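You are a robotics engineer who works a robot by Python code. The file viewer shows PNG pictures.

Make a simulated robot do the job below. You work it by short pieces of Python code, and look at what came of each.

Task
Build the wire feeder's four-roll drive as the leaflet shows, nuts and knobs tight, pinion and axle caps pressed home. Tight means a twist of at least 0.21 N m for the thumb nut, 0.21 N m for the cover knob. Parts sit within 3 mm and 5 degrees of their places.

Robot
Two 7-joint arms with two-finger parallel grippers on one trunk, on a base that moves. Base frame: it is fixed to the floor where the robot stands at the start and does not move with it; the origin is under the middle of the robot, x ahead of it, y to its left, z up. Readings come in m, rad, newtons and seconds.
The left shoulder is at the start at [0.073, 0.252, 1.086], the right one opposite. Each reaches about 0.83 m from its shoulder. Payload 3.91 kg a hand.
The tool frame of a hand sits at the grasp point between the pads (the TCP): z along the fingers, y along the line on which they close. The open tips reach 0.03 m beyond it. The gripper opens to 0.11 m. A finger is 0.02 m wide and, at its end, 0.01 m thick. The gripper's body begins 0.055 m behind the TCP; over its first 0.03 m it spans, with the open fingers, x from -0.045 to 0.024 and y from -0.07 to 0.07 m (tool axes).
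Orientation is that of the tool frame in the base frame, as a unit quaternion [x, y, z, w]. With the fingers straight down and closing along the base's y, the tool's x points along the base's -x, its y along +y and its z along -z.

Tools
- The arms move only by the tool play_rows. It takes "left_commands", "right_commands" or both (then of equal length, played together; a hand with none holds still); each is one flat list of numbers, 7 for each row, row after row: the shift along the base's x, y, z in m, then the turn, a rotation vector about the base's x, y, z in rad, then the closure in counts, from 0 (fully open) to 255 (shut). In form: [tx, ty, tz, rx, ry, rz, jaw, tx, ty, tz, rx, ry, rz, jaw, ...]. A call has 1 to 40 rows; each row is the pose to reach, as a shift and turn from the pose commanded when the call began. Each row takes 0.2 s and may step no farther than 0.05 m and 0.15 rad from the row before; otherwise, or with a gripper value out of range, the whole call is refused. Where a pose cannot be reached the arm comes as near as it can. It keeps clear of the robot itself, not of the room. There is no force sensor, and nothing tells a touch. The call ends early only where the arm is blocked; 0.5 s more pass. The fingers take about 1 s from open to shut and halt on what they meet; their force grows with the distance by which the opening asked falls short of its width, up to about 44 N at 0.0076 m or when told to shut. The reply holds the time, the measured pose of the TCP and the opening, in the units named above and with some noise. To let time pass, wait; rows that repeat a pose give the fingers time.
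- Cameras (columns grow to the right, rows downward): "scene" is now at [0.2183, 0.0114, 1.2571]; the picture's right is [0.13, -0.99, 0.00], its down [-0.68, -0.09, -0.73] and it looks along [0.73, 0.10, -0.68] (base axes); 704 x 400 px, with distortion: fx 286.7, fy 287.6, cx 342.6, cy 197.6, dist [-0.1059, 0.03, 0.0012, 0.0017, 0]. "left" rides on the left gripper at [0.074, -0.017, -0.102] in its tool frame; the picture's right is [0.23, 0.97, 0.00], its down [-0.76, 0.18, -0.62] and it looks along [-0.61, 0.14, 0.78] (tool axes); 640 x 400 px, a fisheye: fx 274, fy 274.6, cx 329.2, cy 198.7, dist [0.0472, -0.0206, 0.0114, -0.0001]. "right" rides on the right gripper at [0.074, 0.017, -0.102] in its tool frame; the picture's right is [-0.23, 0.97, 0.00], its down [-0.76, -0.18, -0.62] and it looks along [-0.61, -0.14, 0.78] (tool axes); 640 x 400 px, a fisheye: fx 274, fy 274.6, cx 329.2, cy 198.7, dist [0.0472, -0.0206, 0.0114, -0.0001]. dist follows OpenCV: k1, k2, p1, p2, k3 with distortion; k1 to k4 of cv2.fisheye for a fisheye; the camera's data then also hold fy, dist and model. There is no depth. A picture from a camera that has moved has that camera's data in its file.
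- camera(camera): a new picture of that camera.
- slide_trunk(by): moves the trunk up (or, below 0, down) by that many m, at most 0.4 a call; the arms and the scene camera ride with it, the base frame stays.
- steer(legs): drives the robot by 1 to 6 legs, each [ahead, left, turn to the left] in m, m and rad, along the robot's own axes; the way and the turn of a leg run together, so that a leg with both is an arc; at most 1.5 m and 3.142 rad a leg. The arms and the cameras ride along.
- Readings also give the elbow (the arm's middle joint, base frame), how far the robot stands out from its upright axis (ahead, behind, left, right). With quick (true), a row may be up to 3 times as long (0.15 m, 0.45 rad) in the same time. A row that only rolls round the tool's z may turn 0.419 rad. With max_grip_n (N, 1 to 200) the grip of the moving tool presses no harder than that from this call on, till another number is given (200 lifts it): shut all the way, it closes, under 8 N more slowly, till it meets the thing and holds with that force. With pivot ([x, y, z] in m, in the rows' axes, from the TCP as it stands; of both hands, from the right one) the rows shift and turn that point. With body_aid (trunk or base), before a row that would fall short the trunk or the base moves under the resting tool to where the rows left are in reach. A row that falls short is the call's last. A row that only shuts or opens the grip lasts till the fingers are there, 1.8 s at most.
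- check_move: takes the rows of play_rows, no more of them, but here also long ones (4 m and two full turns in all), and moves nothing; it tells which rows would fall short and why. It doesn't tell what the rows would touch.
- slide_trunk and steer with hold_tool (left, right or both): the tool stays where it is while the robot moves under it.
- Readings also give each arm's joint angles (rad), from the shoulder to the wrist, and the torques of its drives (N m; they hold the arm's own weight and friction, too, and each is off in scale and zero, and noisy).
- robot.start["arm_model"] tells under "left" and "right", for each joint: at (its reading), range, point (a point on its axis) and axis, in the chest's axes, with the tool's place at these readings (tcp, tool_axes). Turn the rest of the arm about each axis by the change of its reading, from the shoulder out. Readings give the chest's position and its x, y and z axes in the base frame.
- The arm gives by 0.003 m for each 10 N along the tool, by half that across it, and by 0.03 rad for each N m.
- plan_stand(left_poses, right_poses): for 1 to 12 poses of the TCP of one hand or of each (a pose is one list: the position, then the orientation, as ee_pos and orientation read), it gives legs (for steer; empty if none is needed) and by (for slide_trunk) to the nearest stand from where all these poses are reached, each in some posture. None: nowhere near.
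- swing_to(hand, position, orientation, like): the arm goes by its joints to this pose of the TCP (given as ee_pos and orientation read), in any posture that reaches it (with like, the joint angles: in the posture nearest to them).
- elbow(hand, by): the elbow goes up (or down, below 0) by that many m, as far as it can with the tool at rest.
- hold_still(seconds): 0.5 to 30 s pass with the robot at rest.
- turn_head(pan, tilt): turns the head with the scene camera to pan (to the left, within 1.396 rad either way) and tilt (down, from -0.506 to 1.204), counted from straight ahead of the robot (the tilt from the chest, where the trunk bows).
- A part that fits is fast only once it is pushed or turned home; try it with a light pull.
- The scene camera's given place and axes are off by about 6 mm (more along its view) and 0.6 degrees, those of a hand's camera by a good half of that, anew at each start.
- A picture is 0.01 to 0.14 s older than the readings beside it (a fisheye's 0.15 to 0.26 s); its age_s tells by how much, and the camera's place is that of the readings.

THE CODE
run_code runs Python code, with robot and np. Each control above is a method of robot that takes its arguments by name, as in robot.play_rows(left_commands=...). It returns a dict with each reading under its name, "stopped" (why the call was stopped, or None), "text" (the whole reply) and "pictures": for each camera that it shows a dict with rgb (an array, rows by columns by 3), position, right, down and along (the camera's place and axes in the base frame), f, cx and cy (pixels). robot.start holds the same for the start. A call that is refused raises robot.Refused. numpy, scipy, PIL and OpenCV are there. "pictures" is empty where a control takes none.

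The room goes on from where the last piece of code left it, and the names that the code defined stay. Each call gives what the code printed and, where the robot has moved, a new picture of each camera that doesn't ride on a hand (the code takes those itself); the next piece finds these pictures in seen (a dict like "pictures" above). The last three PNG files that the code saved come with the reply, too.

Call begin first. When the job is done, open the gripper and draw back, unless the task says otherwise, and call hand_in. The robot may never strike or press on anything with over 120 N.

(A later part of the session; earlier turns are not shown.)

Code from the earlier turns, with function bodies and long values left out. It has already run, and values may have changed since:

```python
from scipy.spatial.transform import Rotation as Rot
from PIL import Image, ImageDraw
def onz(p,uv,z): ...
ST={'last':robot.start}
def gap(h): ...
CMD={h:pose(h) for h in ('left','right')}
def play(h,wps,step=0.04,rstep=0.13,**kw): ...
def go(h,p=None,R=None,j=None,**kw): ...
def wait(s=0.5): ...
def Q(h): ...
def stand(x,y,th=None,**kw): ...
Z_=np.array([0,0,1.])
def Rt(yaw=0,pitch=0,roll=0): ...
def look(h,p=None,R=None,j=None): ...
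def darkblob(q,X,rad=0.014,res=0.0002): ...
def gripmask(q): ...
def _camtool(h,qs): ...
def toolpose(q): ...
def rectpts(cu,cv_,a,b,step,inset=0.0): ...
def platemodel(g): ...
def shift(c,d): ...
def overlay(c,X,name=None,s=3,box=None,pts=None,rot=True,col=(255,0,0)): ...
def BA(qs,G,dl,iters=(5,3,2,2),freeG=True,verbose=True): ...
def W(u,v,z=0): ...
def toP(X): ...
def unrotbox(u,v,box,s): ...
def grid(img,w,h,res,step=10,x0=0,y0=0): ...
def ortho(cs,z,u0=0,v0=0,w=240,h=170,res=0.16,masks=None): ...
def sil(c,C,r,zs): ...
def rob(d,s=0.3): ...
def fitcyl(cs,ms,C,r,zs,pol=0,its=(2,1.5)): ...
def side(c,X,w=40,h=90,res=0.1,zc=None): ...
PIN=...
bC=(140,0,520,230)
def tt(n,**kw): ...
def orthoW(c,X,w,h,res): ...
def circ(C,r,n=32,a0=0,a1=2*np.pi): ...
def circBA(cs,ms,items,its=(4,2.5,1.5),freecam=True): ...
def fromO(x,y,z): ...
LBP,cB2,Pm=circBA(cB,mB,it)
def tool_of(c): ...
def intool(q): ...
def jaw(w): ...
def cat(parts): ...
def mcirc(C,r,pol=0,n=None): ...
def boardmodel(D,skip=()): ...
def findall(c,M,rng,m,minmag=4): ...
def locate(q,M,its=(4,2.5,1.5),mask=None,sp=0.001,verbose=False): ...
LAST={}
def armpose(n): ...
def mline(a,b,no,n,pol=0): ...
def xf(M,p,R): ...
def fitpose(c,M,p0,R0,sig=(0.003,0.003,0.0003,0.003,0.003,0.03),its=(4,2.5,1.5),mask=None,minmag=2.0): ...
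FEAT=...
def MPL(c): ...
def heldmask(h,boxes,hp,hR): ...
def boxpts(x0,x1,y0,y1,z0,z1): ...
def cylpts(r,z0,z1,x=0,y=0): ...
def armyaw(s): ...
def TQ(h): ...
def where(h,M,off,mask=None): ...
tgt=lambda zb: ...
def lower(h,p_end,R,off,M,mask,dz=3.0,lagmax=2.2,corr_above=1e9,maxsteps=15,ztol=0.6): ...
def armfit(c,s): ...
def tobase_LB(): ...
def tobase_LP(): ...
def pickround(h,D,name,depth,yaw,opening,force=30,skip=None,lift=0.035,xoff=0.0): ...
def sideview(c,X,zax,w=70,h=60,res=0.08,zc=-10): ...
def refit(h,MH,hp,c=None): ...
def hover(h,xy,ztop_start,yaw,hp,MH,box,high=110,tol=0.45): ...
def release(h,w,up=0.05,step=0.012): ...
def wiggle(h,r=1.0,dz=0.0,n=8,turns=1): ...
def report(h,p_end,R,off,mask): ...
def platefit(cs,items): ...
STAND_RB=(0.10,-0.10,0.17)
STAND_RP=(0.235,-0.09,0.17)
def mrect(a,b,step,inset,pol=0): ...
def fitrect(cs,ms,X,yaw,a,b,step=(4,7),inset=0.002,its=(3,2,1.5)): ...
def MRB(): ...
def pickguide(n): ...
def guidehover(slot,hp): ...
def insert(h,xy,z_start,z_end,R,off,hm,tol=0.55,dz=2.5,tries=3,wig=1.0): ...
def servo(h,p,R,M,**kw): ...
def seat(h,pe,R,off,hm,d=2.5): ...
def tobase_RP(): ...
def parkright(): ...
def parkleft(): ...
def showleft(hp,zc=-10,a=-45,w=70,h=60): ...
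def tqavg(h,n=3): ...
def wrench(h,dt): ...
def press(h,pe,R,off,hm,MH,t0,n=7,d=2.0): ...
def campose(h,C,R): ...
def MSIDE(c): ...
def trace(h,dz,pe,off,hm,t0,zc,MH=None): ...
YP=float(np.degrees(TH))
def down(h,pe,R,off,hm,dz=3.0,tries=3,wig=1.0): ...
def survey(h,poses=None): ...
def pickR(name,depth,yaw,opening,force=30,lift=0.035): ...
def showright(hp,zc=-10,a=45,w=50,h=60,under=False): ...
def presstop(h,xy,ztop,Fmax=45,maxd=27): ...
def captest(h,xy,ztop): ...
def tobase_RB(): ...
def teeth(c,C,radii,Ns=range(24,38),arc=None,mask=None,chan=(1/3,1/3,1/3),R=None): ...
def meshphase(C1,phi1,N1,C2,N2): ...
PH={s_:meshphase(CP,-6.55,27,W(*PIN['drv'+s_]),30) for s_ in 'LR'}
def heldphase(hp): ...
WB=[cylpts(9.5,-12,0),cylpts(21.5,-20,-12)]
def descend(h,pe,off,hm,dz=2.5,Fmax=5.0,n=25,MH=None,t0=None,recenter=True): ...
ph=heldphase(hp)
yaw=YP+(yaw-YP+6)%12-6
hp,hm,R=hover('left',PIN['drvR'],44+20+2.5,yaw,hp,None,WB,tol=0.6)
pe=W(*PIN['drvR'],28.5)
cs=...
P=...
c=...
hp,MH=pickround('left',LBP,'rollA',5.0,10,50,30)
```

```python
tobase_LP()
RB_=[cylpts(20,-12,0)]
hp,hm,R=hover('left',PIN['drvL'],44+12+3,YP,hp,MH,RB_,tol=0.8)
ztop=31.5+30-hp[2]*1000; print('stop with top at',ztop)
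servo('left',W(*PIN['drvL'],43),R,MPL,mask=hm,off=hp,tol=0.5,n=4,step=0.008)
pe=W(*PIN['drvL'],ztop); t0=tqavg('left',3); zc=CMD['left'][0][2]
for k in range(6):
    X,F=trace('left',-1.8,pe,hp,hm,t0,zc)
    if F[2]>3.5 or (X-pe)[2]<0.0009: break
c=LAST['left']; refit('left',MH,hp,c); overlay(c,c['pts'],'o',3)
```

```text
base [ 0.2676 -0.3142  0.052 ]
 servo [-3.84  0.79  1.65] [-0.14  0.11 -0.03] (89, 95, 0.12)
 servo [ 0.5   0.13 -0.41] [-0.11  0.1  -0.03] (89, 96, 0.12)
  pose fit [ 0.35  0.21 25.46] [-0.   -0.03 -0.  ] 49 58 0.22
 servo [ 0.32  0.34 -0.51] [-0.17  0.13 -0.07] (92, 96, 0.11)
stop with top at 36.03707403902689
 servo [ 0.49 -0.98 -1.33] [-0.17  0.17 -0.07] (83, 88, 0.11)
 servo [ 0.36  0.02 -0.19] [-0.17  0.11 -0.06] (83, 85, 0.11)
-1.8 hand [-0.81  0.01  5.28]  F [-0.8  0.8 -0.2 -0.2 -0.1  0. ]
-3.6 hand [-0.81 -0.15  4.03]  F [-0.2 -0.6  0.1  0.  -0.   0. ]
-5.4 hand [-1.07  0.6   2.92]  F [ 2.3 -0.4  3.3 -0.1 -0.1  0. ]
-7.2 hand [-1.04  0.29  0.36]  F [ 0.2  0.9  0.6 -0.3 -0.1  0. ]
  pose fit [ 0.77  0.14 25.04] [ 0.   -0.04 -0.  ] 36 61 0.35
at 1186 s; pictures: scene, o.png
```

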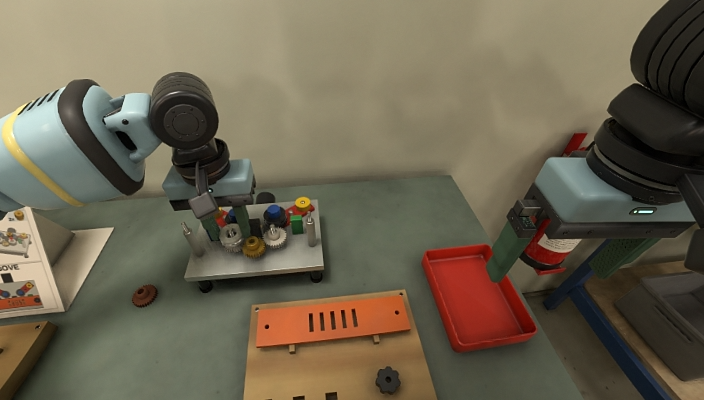

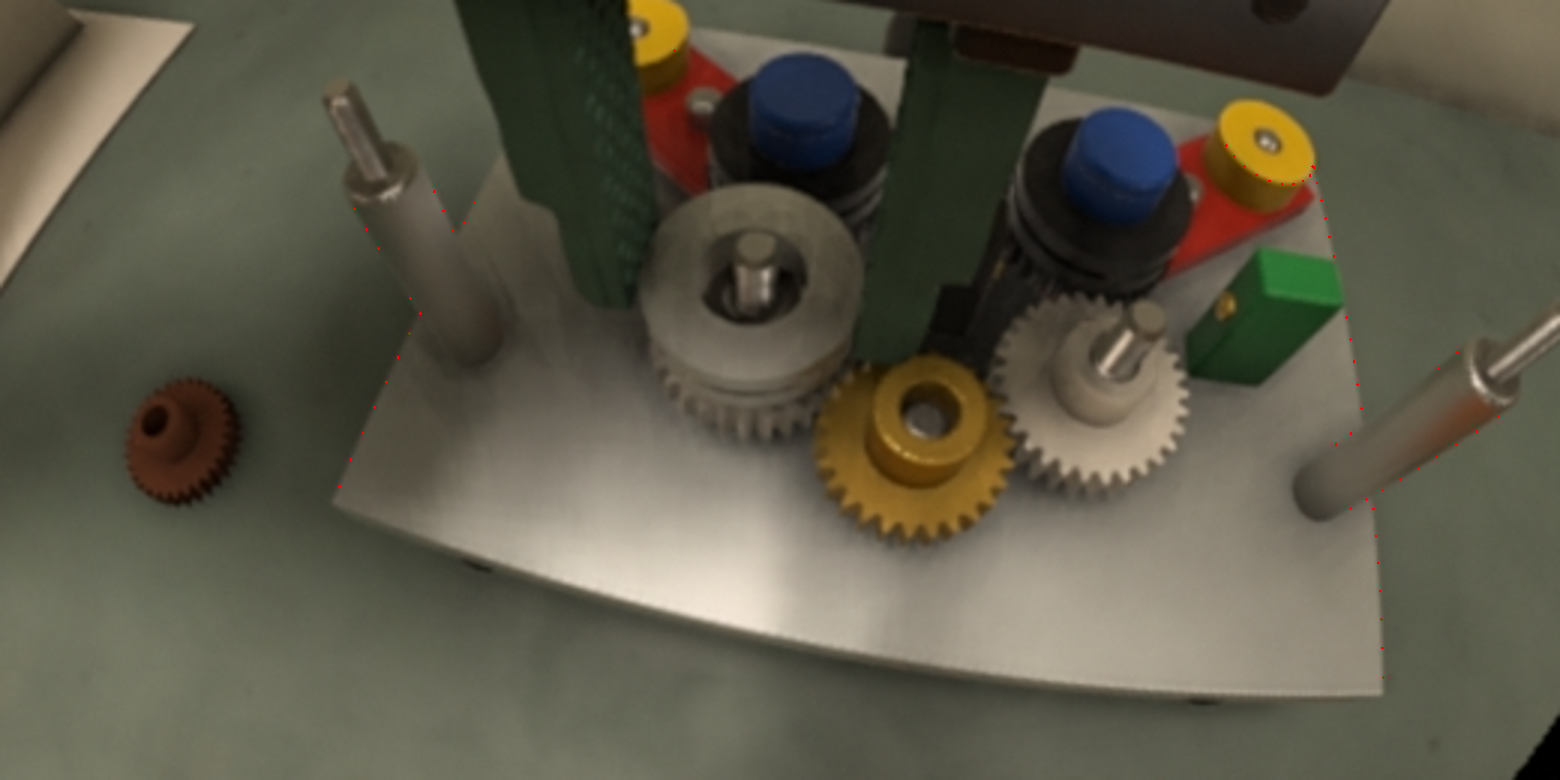

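```python
go('left',CMD['left'][0]+[0.0011,-0.0002,0]); trace('left',0,pe,hp,hm,t0,zc)
go('left',j=jaw(0.045)); q=look('left'); c=locate(q,MPL,mask=hm)
p,Rr=fitpose(c,MH,W(*PIN['drvL'],28.5),Rot.identity(),sig=(0.0005,0.0005,0.004,0.03,0.03,0.001),mask=gripmask(q)); print(toP(p))
overlay(c,xf(MH,p,Rr)[0],'o',4,box=bC)
```

```text
-7.2 hand [-1.04  0.3   0.37]  F [ 1.5 -0.3  0.7  0.   0.2 -0. ]
  pose fit [ 761.99 -110.74  929.07] [-1.01 -0.15 -0.  ] 42 52 0.16
[-21.8836  33.5942  29.4021]
at 1189 s; pictures: scene, o.png
```

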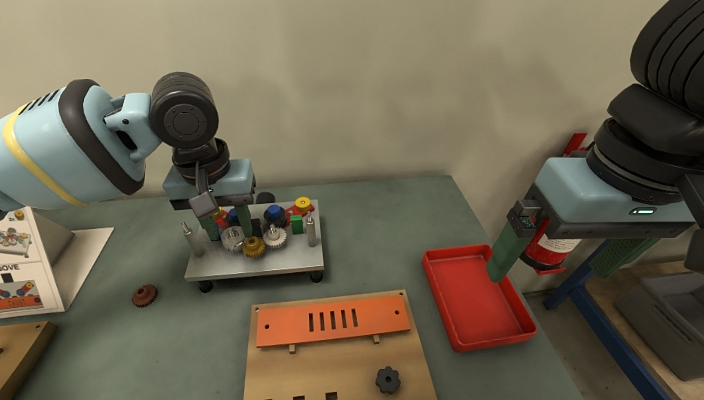

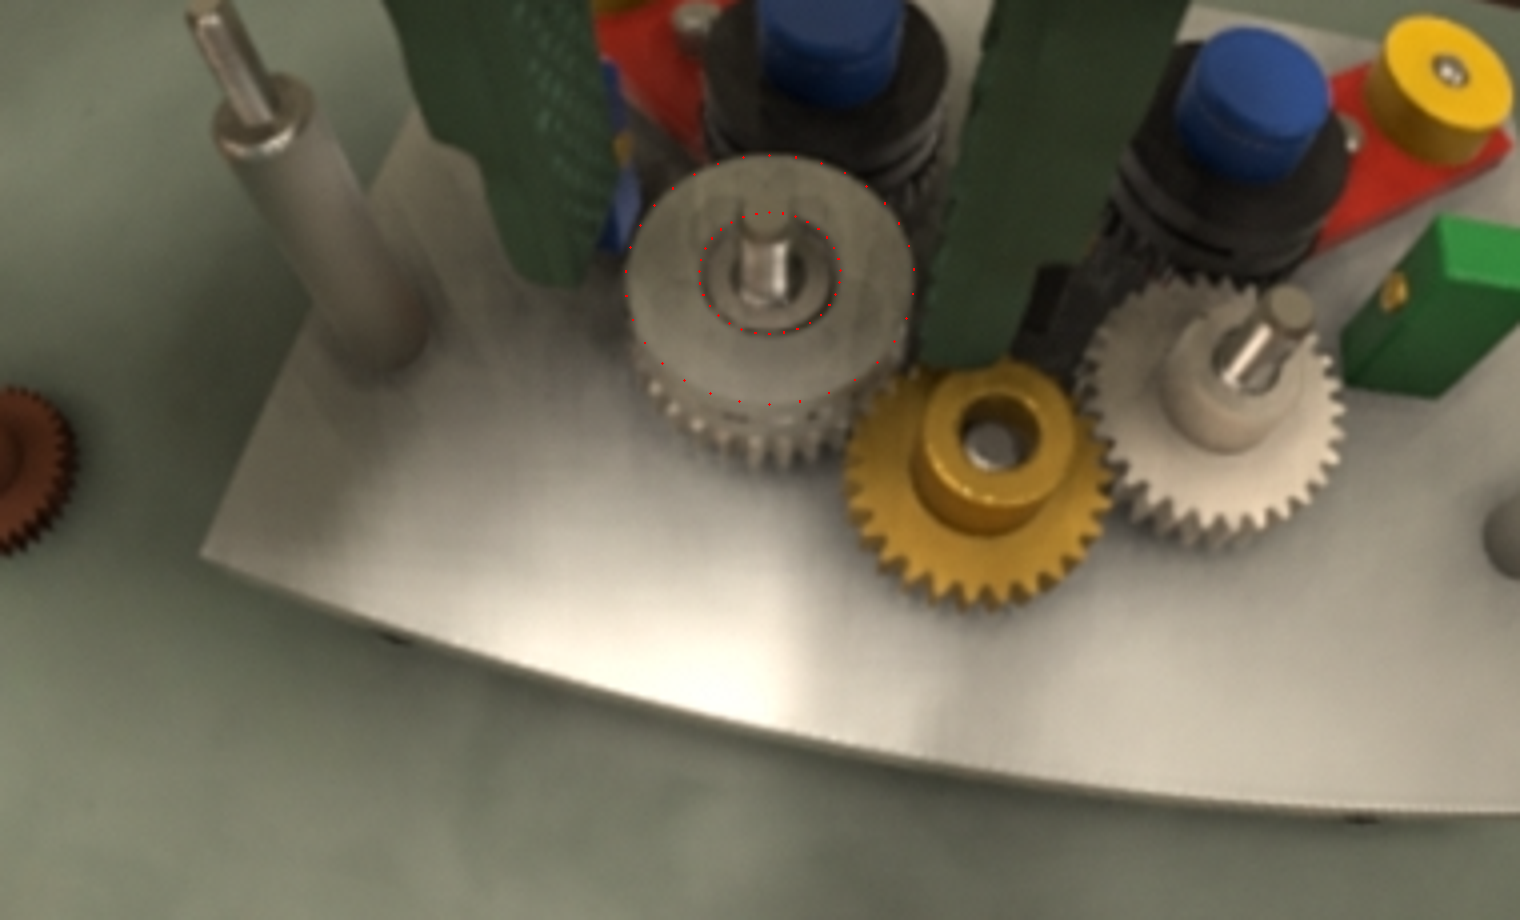

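```python
go('left',CMD['left'][0]+Z_*0.05,step=0.012)
_bm=boardmodel
def boardmodel(D,skip=()):
    if D is LBP and not (set(D)-set(skip)): return _bm(D,set(D)-{'rollB'})
    return _bm(D,skip)
tobase_LB()
hp,MH=pickround('left',LBP,'rollB',5.2,10,50,30)
tobase_LP()
hp,hm,R=hover('left',PIN['drvR'],44+12+3,YP,hp,MH,RB_,tol=0.8)
ztop=31.5+30-hp[2]*1000; print('stop with top at',ztop)
servo('left',W(-22.1,-34.0,43),R,MPL,mask=hm,off=hp,tol=0.5,n=4,step=0.008)
pe=W(-22.1,-34.0,ztop); t0=tqavg('left',3); zc=CMD['left'][0][2]
for k in range(6):
    X,F=trace('left',-1.7,pe,hp,hm,t0,zc)
    if F[2]>3.5 or (X-pe)[2]<0.0009: break
c=LAST['left']; refit('left',MH,hp,c); overlay(c,c['pts'],'o',3)
```

```text
base [ 0.0689 -0.0011  0.11  ]
 servo [ 2.27  0.9  -2.08] [-0.18 -0.03  0.34] (62, 62, 0.21)
 servo [-0.26 -0.82  0.98] [-0.27 -0.06  0.25] (60, 62, 0.23)
 servo [ 0.72 -0.79  0.03] [-0.29  0.04  0.31] (60, 61, 0.24)
 servo [-0.5  -0.35  1.26] [-0.23 -0.05  0.31] (55, 59, 0.29)
 servo [0.44 0.68 0.14] [-0.22 -0.1   0.27] (59, 60, 0.24)
 servo [-0.34 -0.13  0.21] [-0.28 -0.04 -0.14] (58, 61, 0.23)
gap 0.0389
fit (45, 48, 0.28) [-0.6  0.  -0.5] [-0.   -0.01  0.  ]
top in tool [ 0.3954  0.2002 24.5833]
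gap 0.0389
  pose fit [ 0.7   0.15 24.53] [-0. -0. -0.] 25 55 0.58
base [ 0.2768 -0.3048  0.046 ]
 servo [ 0.09 -0.84 -0.45] [-0.22 -0.   -0.17] (61, 65, 0.13)
 servo [-0.    0.2   0.86] [-0.22  0.02 -0.14] (57, 60, 0.1)
 servo [-0.13  0.15  0.03] [-0.2  -0.   -0.19] (58, 59, 0.08)
  pose fit [ 0.44  0.17 24.82] [ 0.    0.01 -0.  ] 45 57 0.3
 servo [0.62 0.56 0.04] [-0.1  -0.   -0.09] (60, 65, 0.13)
 servo [-0.54 -0.54  0.11] [-0.12 -0.06 -0.15] (64, 67, 0.08)
stop with top at 36.677270602550244
 servo [1.22 1.06 0.78] [-0.14  0.08 -0.16] (58, 61, 0.09)
 servo [-0.7  -0.93  0.01] [-0.16  0.02 -0.16] (68, 70, 0.11)
 servo [-0.73 -0.95  0.13] [-0.19  0.03 -0.18] (67, 68, 0.11)
 servo [ 0.15  0.99 -0.75] [-0.15  0.02 -0.16] (67, 70, 0.1)
 servo [ 0.18 -0.48  0.68] [-0.15  0.04 -0.15] (59, 60, 0.09)
-1.7 hand [-0.22  1.5   4.52]  F [ 0.7 -0.2  0.4  0.   0.2 -0. ]
-3.4 hand [-0.11  0.53  3.17]  F [ 0.7 -0.4  0.2  0.1  0.2  0. ]
-5.1 hand [0.08 0.45 1.29]  F [ 1.8 -0.5 -0.   0.1  0.3  0. ]
-6.8 hand [-0.06  0.35  0.1 ]  F [ 3.5  0.1  2.8  0.   0.2 -0. ]
  pose fit [ 0.32  0.04 24.92] [ 0. -0.  0.] 49 60 0.27
at 1232 s; pictures: scene, held.png, o.png
```

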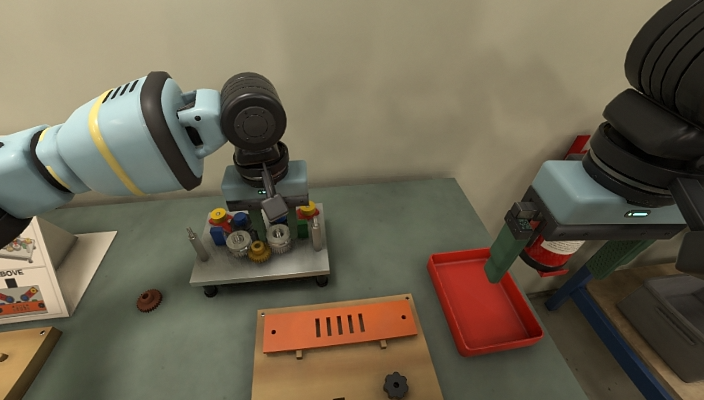

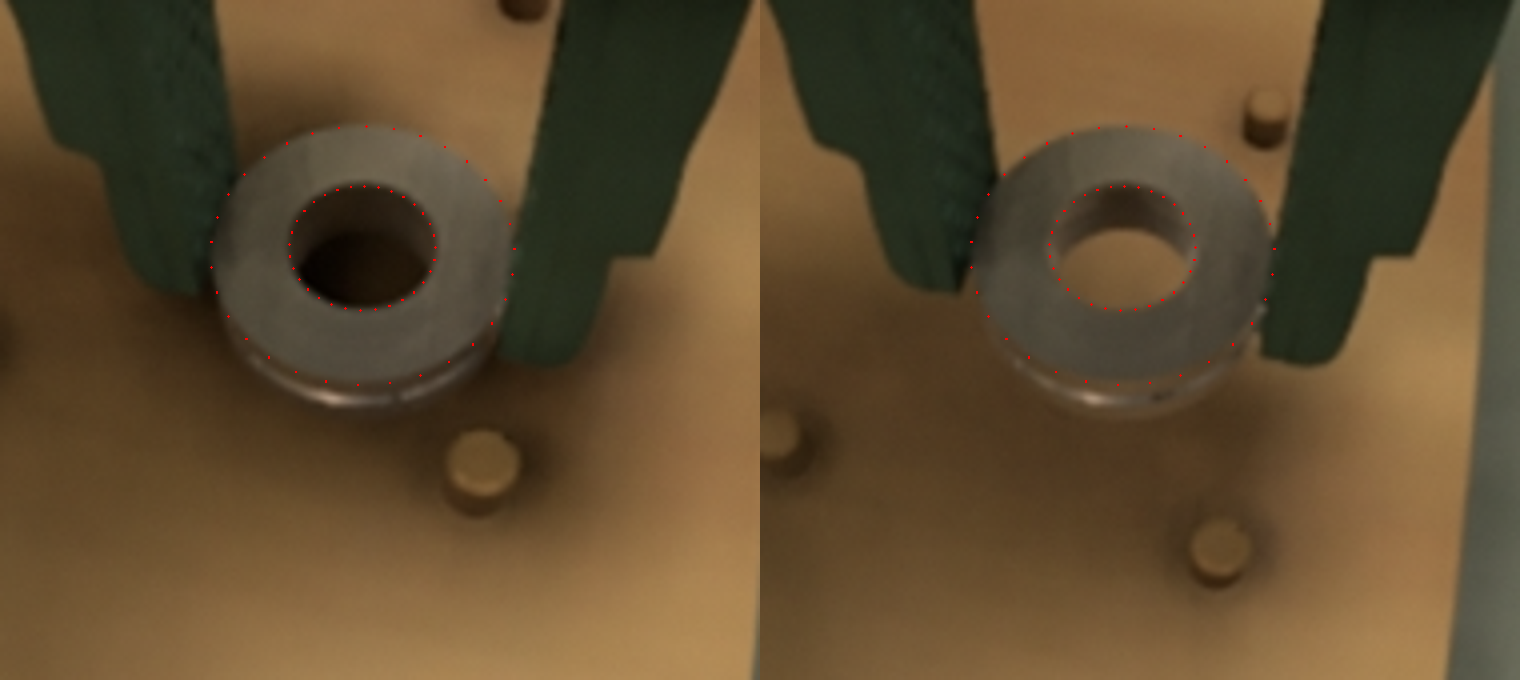

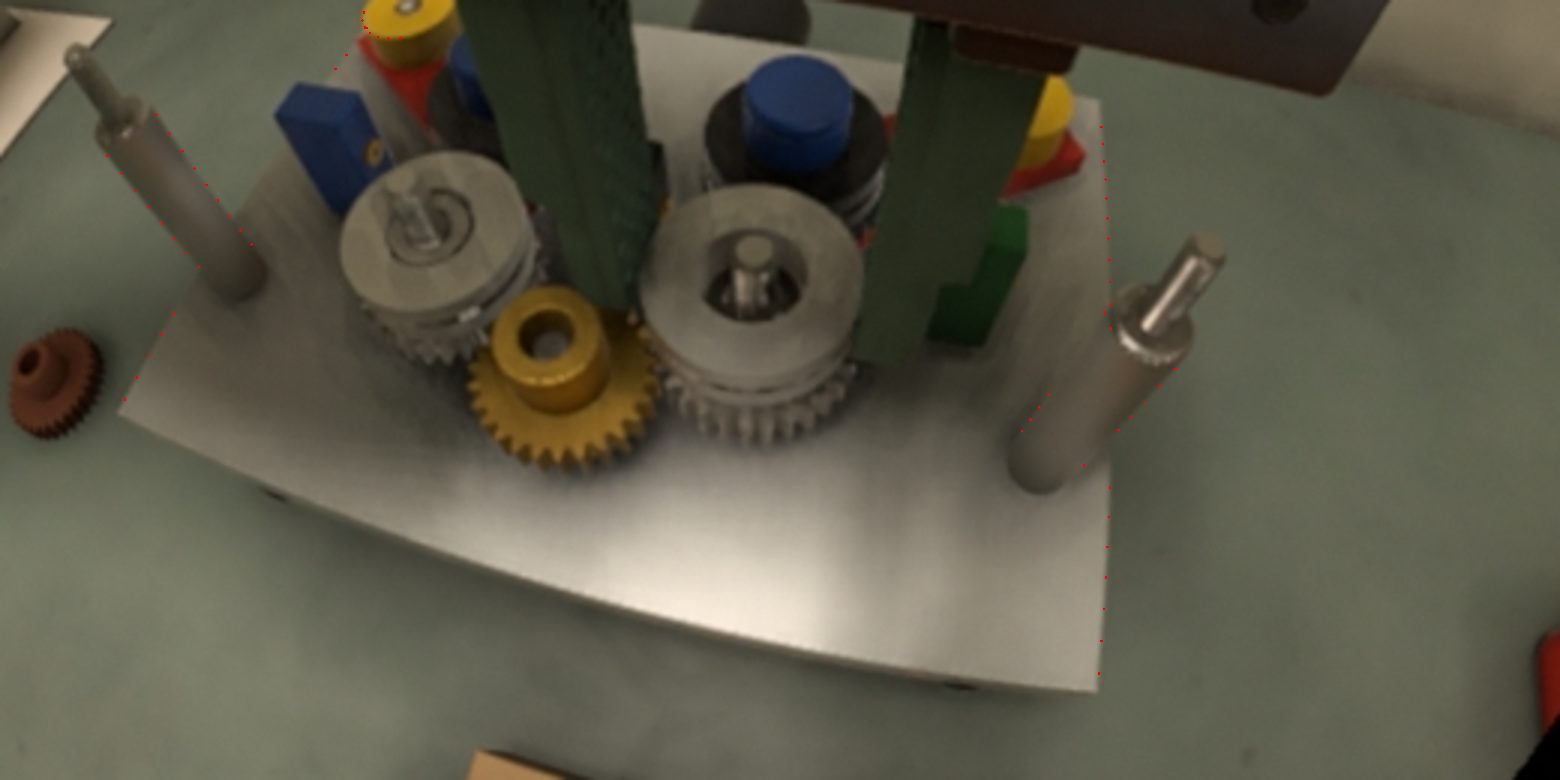

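```python
go('left',j=jaw(0.045)); wait(); go('left',CMD['left'][0]+Z_*0.05,step=0.012)
go('left',W(-10,-20,140),Rt(10),jaw(0.11))
cs=survey('left',[(W(0,0,135),Rt(10)),(W(-45,0,120),Rt(10,28)),(W(-10,0,135),Rt(55)),(W(-10,0,135),Rt(-40))])
out,P=platefit(cs,{'sL':[*PIN['drvL'],28.8,[19.8],[0]],'sR':[*PIN['drvR'],28.8,[19.8],[0]]})
overlay(cs[1],P,'o',4,box=bC)
```

```text
fit (99, 104, 0.14) [0.6 0.8 0.6] [-0.02  0.04 -0.03]
fit (113, 119, 0.09) [ 1.8 -0.8  0.5] [-0.07  0.06  0.05]
fit (127, 133, 0.09) [ 0.5 -1.1  2.1] [-0.03 -0.09  0.02]
fit (151, 157, 0.13) [ 0.7 -0.2 -0.7] [-0.02  0.01  0.14]
sL [ 0.7621 -0.1109  0.9288] d [39.6]
sR [ 0.7729 -0.1771  0.929 ] d [39.4]
    sL [-21.75  33.43  29.18]
    sR [-22.33 -33.65  29.35]
at 1245 s; pictures: scene, o.png
```

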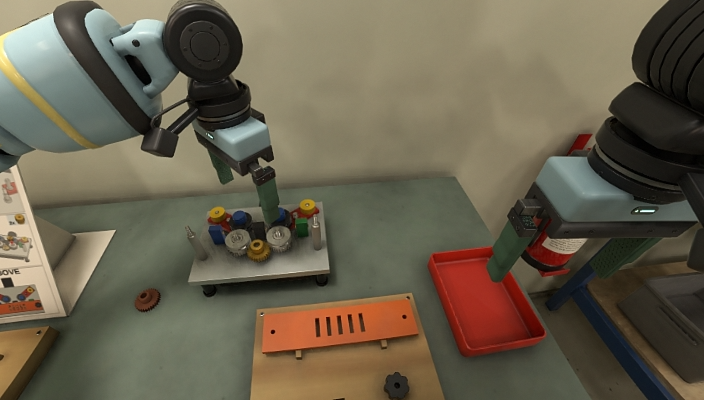

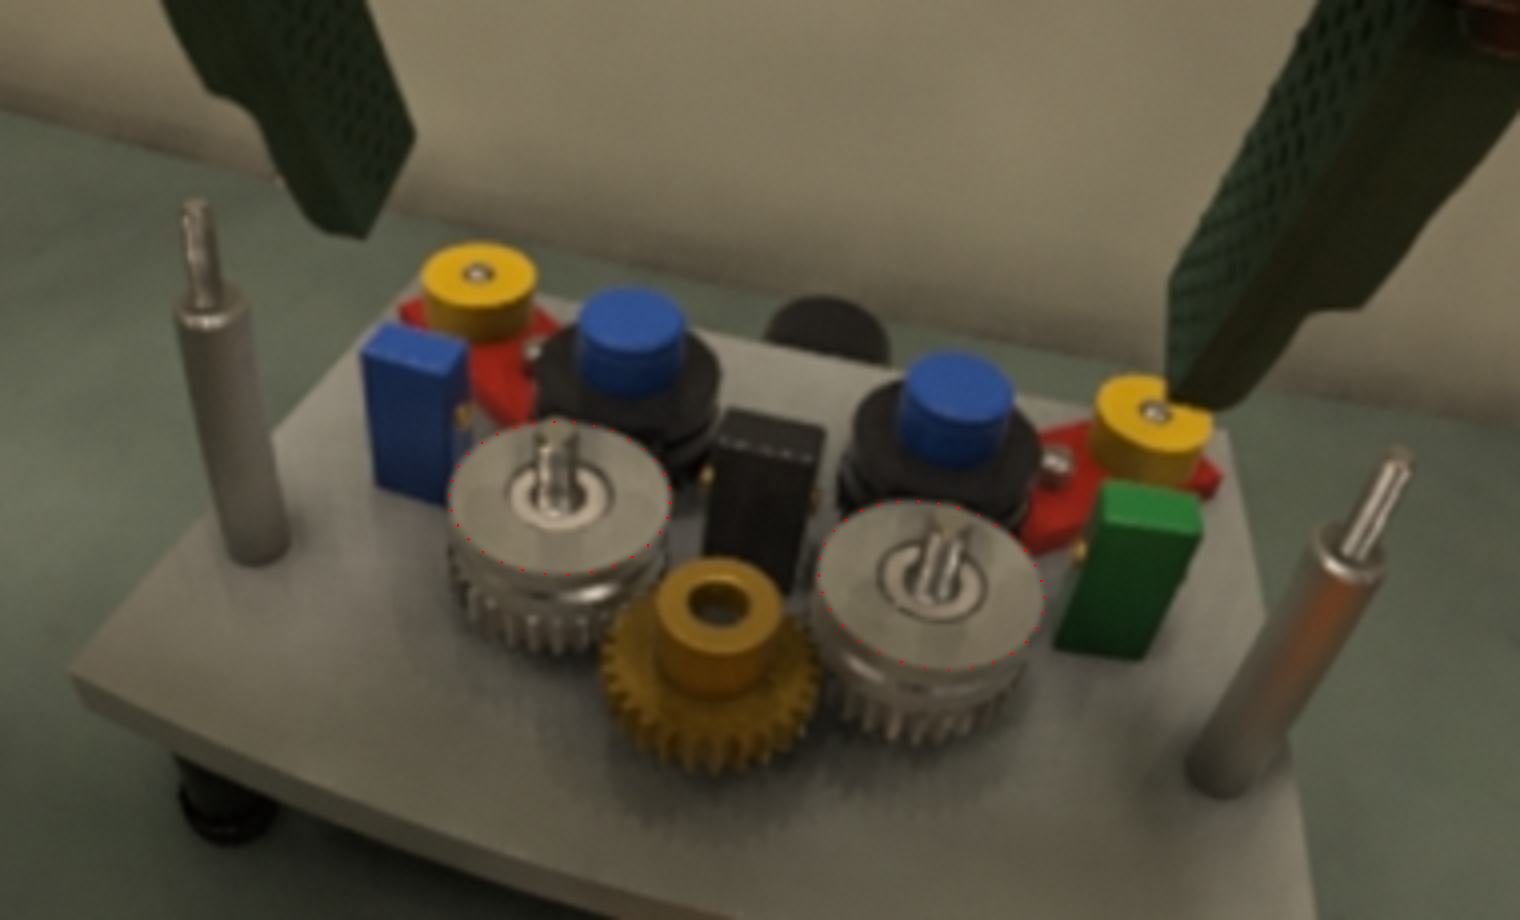

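```python
go('left',W(-20,20,150),Rt(-20)); parkleft(); stand(*STAND_RB); LAST['rightbias']=0
hp,MH=pickR('nutB',10,10,42,30)
go('right',[0.53,-0.29,1.03],Rt(10))
Image.fromarray(np.hstack([showright(hp,-12),showright(hp,-12,under=True)])).save('o.png')
```

```text
base [ 0.0962 -0.1034  0.171 ]
 servo [-2.1   1.45  1.16] [ 0.08  0.13 -0.32] (40, 48, 0.28)
 servo [-0.13 -0.14 -0.02] [0.15 0.21 0.15] (60, 75, 0.25)
 servo [ 0.19 -0.26  0.1 ] [0.18 0.11 0.09] (59, 71, 0.31)
gap 0.0278
fit (46, 48, 0.12) [ 0.7  0.1 -0.3] [-0.01 -0.02  0.01]
top in tool [ 0.0282  0.2846 19.9043]
gap 0.0278
  pose fit [ 0.03  0.46 19.94] [-0.    0.01  0.  ] 33 57 0.41
view angle -2.5880276179288484
view angle -27.433018039146212
at 1268 s; pictures: scene, held.png, o.png
```

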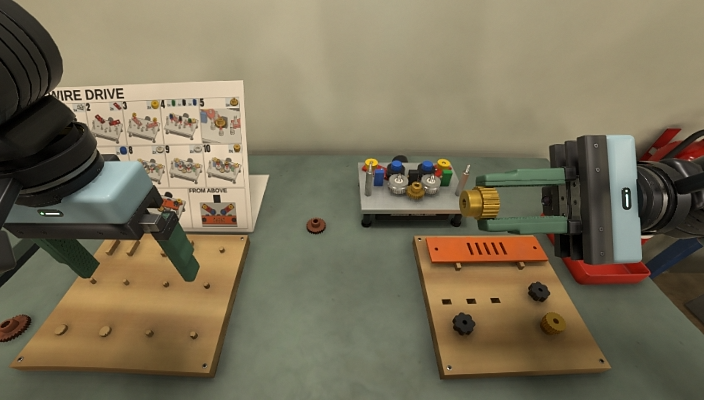

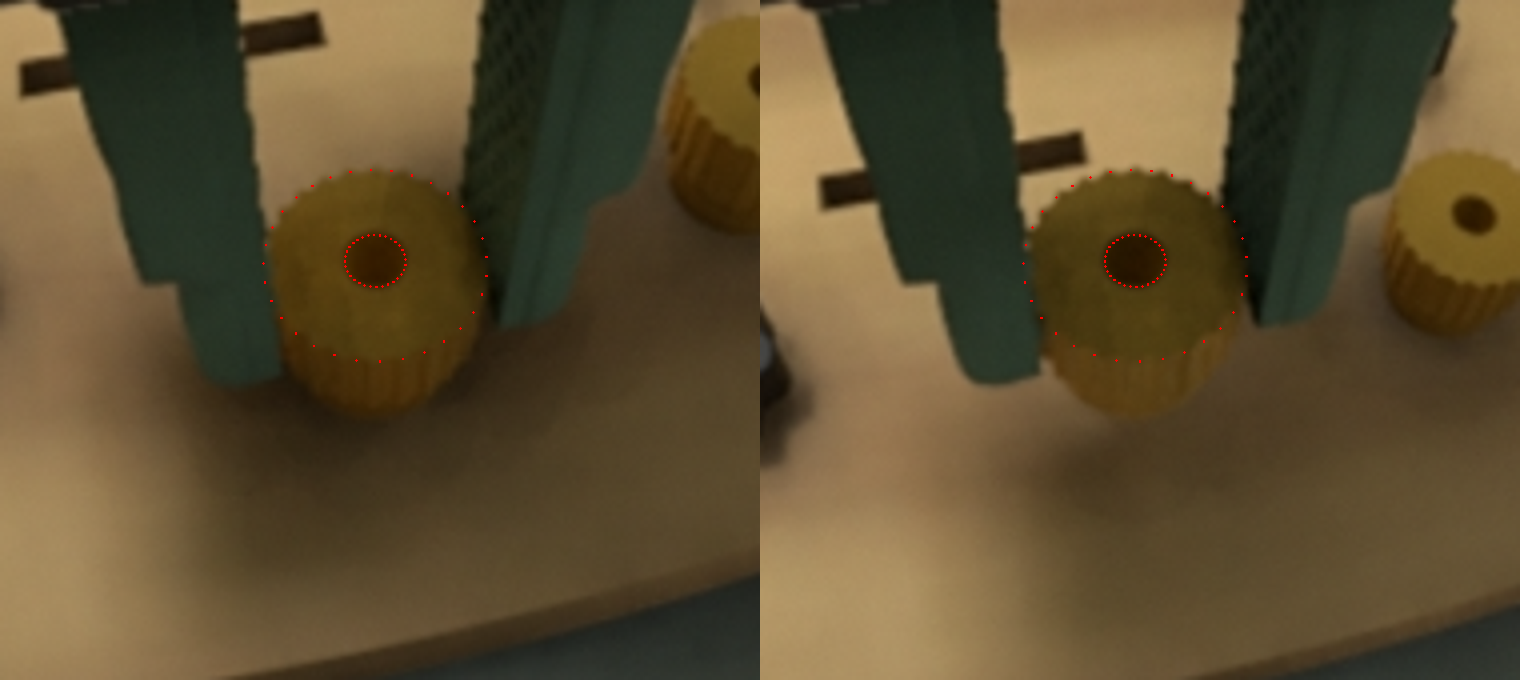

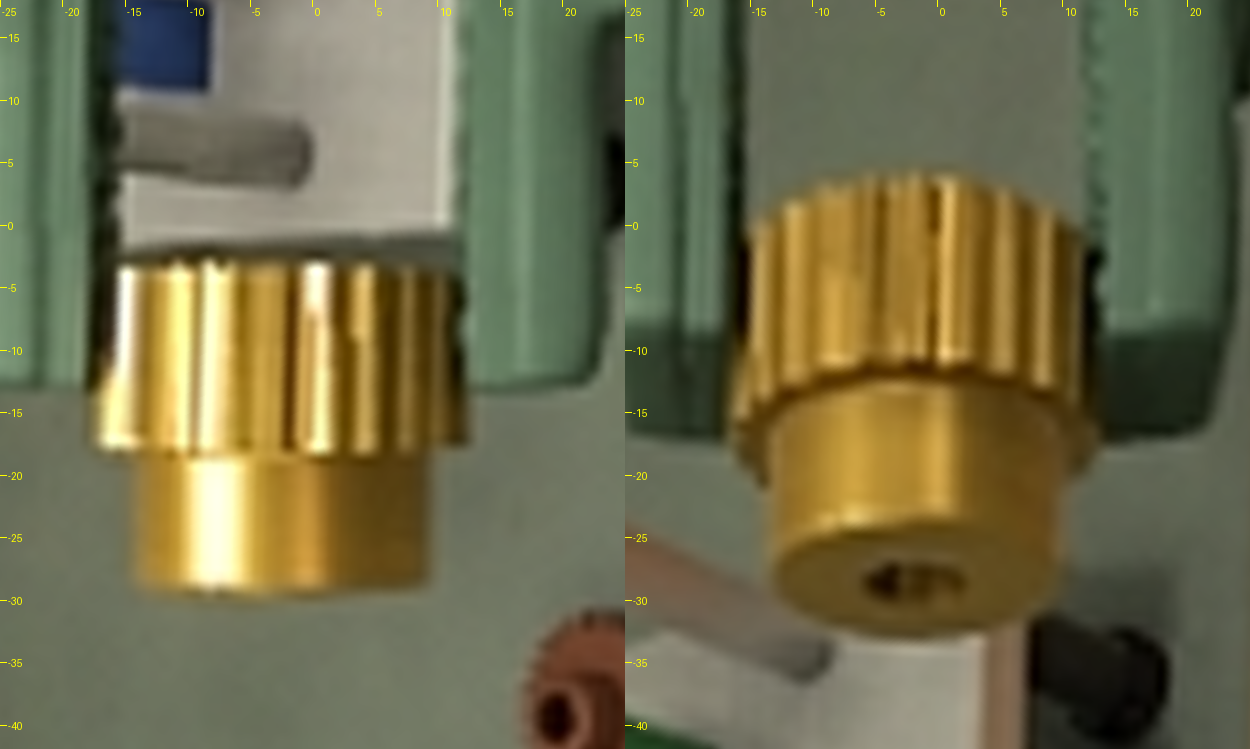

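```python
go('right',[0.50,-0.22,1.09],Rt(10)); stand(*STAND_RP); LAST['rightbias']=0
NB=[cylpts(15,-26,0)]
hp[1]=0.0004
hp,hm,R=hover('right',PIN['drvL'],44+26+2.5,50,hp,None,NB,tol=0.55)
print(Q('right'),[l for l in ST['last']['text'].split('\n') if 'allow' in l])
pe=W(*PIN['drvL'],55.2)
X,F,t0=descend('right',pe,hp,hm,dz=2.0,Fmax=4)
c=LAST['right']; overlay(c,c['pts'],'o',3)
```

```text
base [ 0.2403 -0.0889  0.166 ]
 servo [-0.89  1.03 -0.88] [-0.11  0.13  0.04] (93, 97, 0.14)
 servo [-0.67 -0.7   0.52] [-0.16  0.06  0.  ] (91, 94, 0.16)
 servo [-0.81  0.12  0.87] [-0.15  0.14  0.03] (88, 93, 0.13)
 servo [ 0.83  0.26 -0.78] [-0.11  0.08  0.04] (81, 84, 0.12)
 servo [-0.36 -1.05 -0.15] [-0.06  0.09  0.07] (81, 86, 0.12)
 servo [-0.66  0.54  0.63] [-0.11  0.11  0.03] (87, 91, 0.11)
 servo [ 0.29  0.83 -0.55] [-0.16  0.09  0.03] (81, 85, 0.1)
 servo [ 0.41 -0.1  -0.28] [-0.17  0.06 -0.02] (81, 84, 0.13)
[ 2.089  0.48  -1.438  1.679 -1.527  1.714 -2.646] []
-2.0 hand [-0.44  0.19 15.14]  F [-0.4 -0.7 -0.   0.1 -0.1  0. ]
-4.0 hand [-0.27  0.52 12.54]  F [ 0.5 -1.  -0.  -0.1  0.  -0. ]
-6.0 hand [-1.01  0.2  11.07]  F [ 0.5  0.5  0.2 -0.1  0.1  0. ]
-8.0 hand [-0.69 -0.59  8.75]  F [ 0.1 -0.5 -0.2  0.1 -0.   0. ]
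-10.0 hand [0.2  0.12 6.15]  F [ 0.6  0.9  0.  -0.2  0.1  0. ]
-12.0 hand [-0.3  -0.26  3.51]  F [-1.5 -0.9 -1.3  0.1  0.1  0. ]
-14.0 hand [-0.26 -0.26  3.49]  F [-2.7 -0.9  2.  -0.1  0.1  0. ]
-16.0 hand [-0.26 -0.28  3.48]  F [-2.9 -1.6  5.7 -0.   0.1 -0. ]
at 1298 s; pictures: scene, o.png
```

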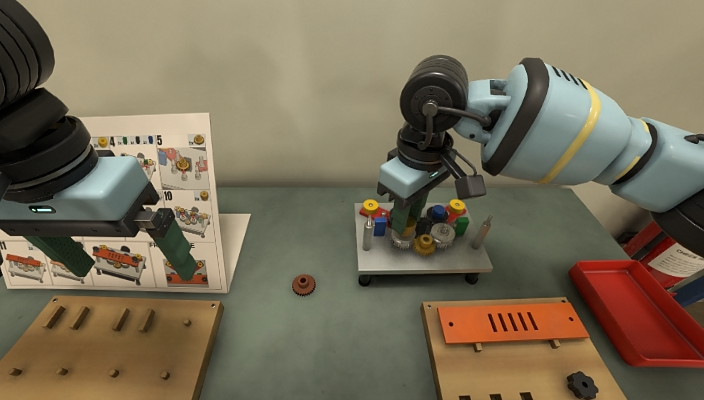

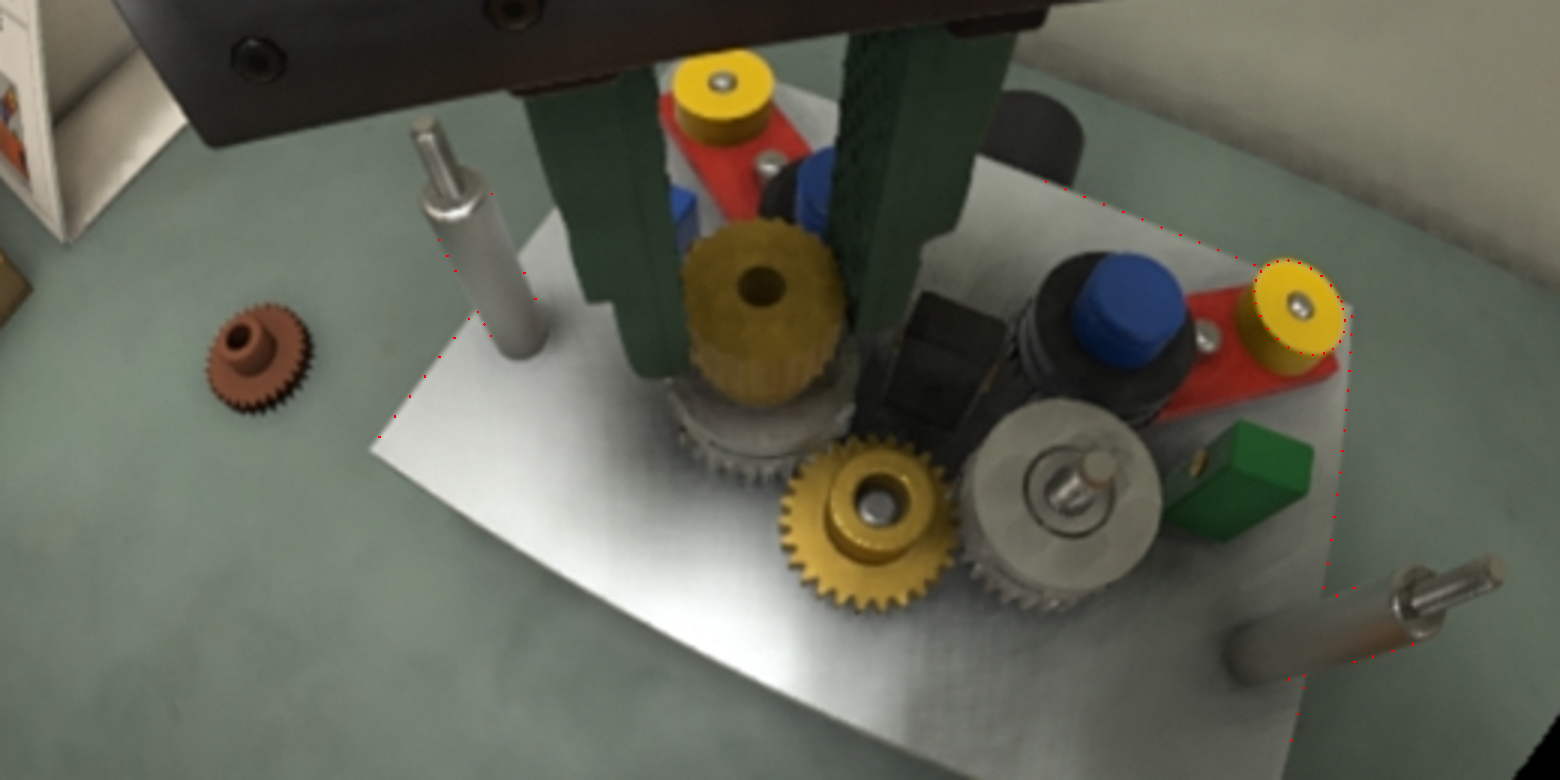

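```python
def yawof(R): return float(np.degrees(np.arctan2(*(-R.apply([1,0,0]))[[1,0]])))
def turn(h,deg,off,dz=0.0,rstep=0.2,**kw):
    p0,R0_=CMD[h]; C=p0+R0_.apply(off); n=max(1,int(np.ceil(abs(np.radians(deg))/rstep))); ax=-R0_.apply([0,0,1]); wp=[]
    for i in range(1,n+1):
        R_=Rot.from_rotvec(ax*np.radians(deg)*i/n)*R0_; wp.append((C+Z_*dz/1000*i/n-R_.apply(off),R_))
    return play(h,wp,rstep=0.4,**kw)
def status(h,pe,off,hm,t0,tag=''):
    X,tR,c=where(h,MPL,off,hm); t=(TQ(h)+tqavg(h,1))/2; F=wrench(h,t-t0)
    print(tag,'yaw cmd %.1f real %.1f'%(yawof(CMD[h][1]),yawof(tR)),'err',((X-pe)*1000).round(2),'F',F[:3].round(1),'t7 %.3f'%(t-t0)[6],'q7',Q(h)[6],'gap',gap(h),c['fit']); return X,F,(t-t0)[6]
go('right',CMD['right'][0]+Z_*0.001,max_grip_n=15)
for k in range(5):
    turn('right',-30,hp); X,F,t7=status('right',pe,hp,hm,t0)
    if abs(t7)>0.1: break
c=LAST['right']; overlay(c,c['pts'],'o',3)
```

```text
yaw cmd 20.0 real 20.0 err [-0.08  0.14  3.22] F [ 0.2 -0.3  4. ] t7 0.027 q7 -2.126 gap 0.028 (80, 82, 0.09)
 yaw cmd -10.0 real -10.0 err [0.15 0.23 2.92] F [-3.5 -3.7  1.8] t7 0.027 q7 -1.606 gap 0.028 (81, 82, 0.13)
 yaw cmd -40.0 real -39.9 err [-0.08  0.22  2.81] F [-0.5 -5.   2. ] t7 0.032 q7 -1.075 gap 0.028 (87, 91, 0.15)
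 yaw cmd -70.0 real -70.2 err [-0.31  0.36  2.99] F [-0.6 -4.9  0.1] t7 0.022 q7 -0.548 gap 0.028 (82, 86, 0.15)
 yaw cmd -100.0 real -100.0 err [0.09 0.18 2.95] F [-5.5 -8.   0.6] t7 0.027 q7 -0.03 gap 0.028 (81, 85, 0.15)
at 1308 s; pictures: scene, o.png
```

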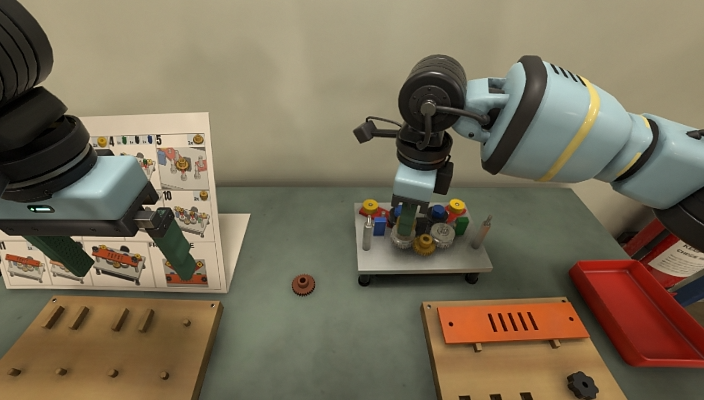

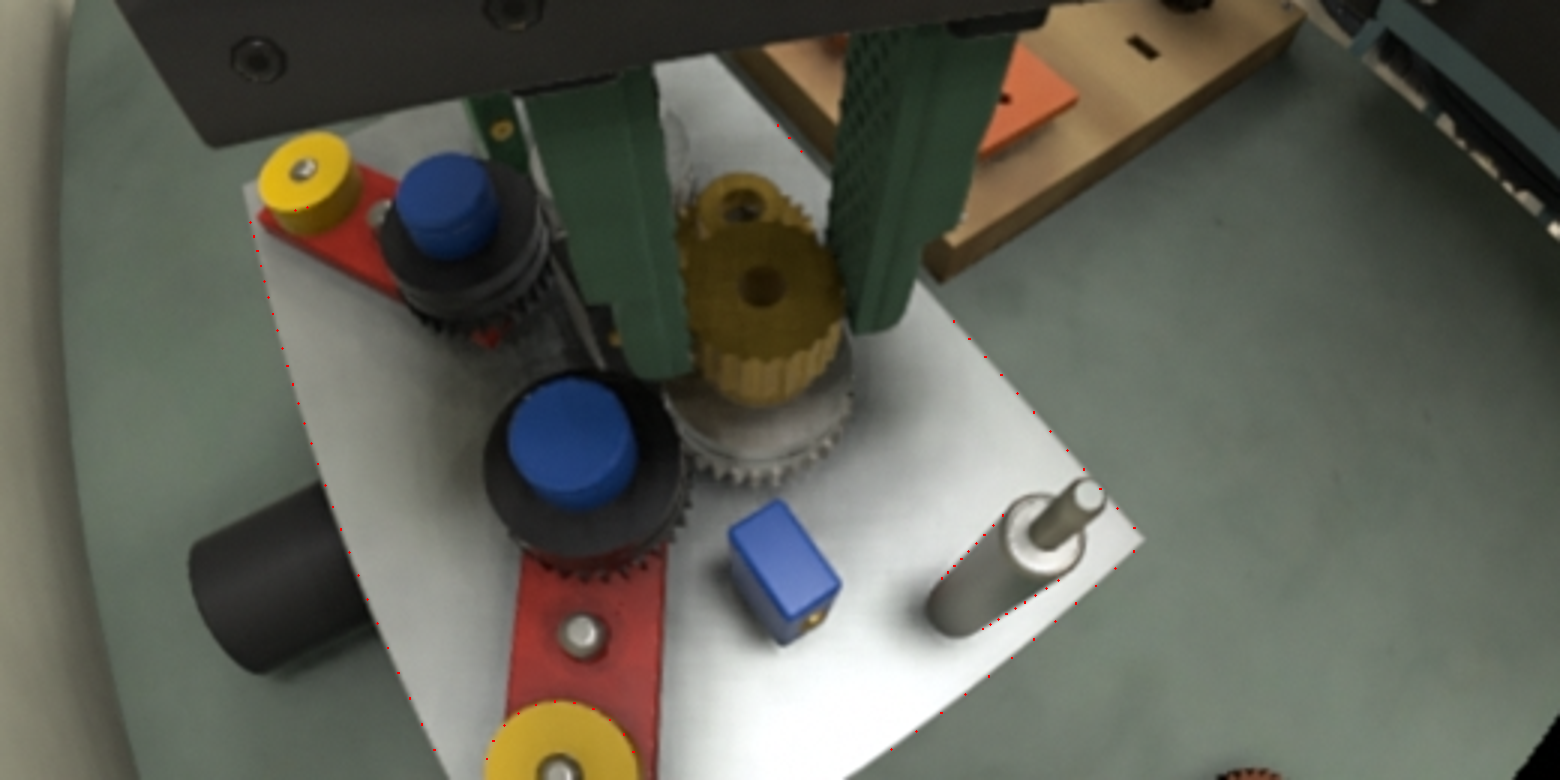

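```python
def relieve(h,F,fz=2.5):
    d=np.zeros(3)
    if np.linalg.norm(F[:2])>3.5: d[:2]=np.clip(F[:2]/7.0,-1.0,1.0)
    if abs(F[2]-fz)>2.0: d[2]=np.clip((F[2]-fz)/2.5,-1.0,1.0)
    return d/1000
def stroke(h,pe,off,hm,t0,yaw_end=-255,stepdeg=30,tmax=0.09,pitch=1.25,F=None):
    while True:
        q7=Q(h)[6]; room=np.degrees(2.72-q7)
        if room<8: return False
        d=min(stepdeg,room)
        if F is not None: 
            dd=relieve(h,F)
            if dd.any(): go(h,CMD[h][0]+dd)
        turn(h,-d,off,dz=-pitch*d/360); X,F,t7=status(h,pe,off,hm,t0)
        if abs(t7)>tmax: return True
def regrip(h,xy,ztop,off,hm,opening,force,yaw=55):
    go(h,j=jaw(opening/1000)); 
    turn(h,(yaw-yawof(CMD[h][1]))%360,off,rstep=0.3)
    R=Rt(yaw); servo(h,W(*xy,ztop),R,MPL,mask=hm,off=off,tol=0.55,n=3,move=False)
    t0=tqavg(h,3); go(h,j=255,max_grip_n=force); return t0
tight=stroke('right',pe,hp,hm,t0,F=F); print(tight)
```

```text
yaw cmd -130.0 real -129.7 err [0.02 0.15 2.74] F [-3.  -3.2  0.3] t7 0.027 q7 0.494 gap 0.028 (94, 100, 0.19)
 yaw cmd -160.0 real -159.9 err [0.03 0.02 2.59] F [-0.3 -3.3  2.6] t7 0.022 q7 1.019 gap 0.028 (122, 125, 0.17)
 yaw cmd 170.0 real 169.9 err [ 0.15 -0.08  2.47] F [-3.6 -2.5  4.1] t7 0.022 q7 1.543 gap 0.028 (93, 94, 0.16)
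 yaw cmd 140.0 real 139.9 err [ 0.06 -0.41  2.49] F [0.1 2.8 2.8] t7 0.032 q7 2.07 gap 0.028 (78, 79, 0.14)
 yaw cmd 110.0 real 109.7 err [-0.15 -0.31  2.48] F [0.1 3.2 3.5] t7 0.007 q7 2.592 gap 0.028 (63, 65, 0.08)
False
at 1319 s; pictures: scene
```

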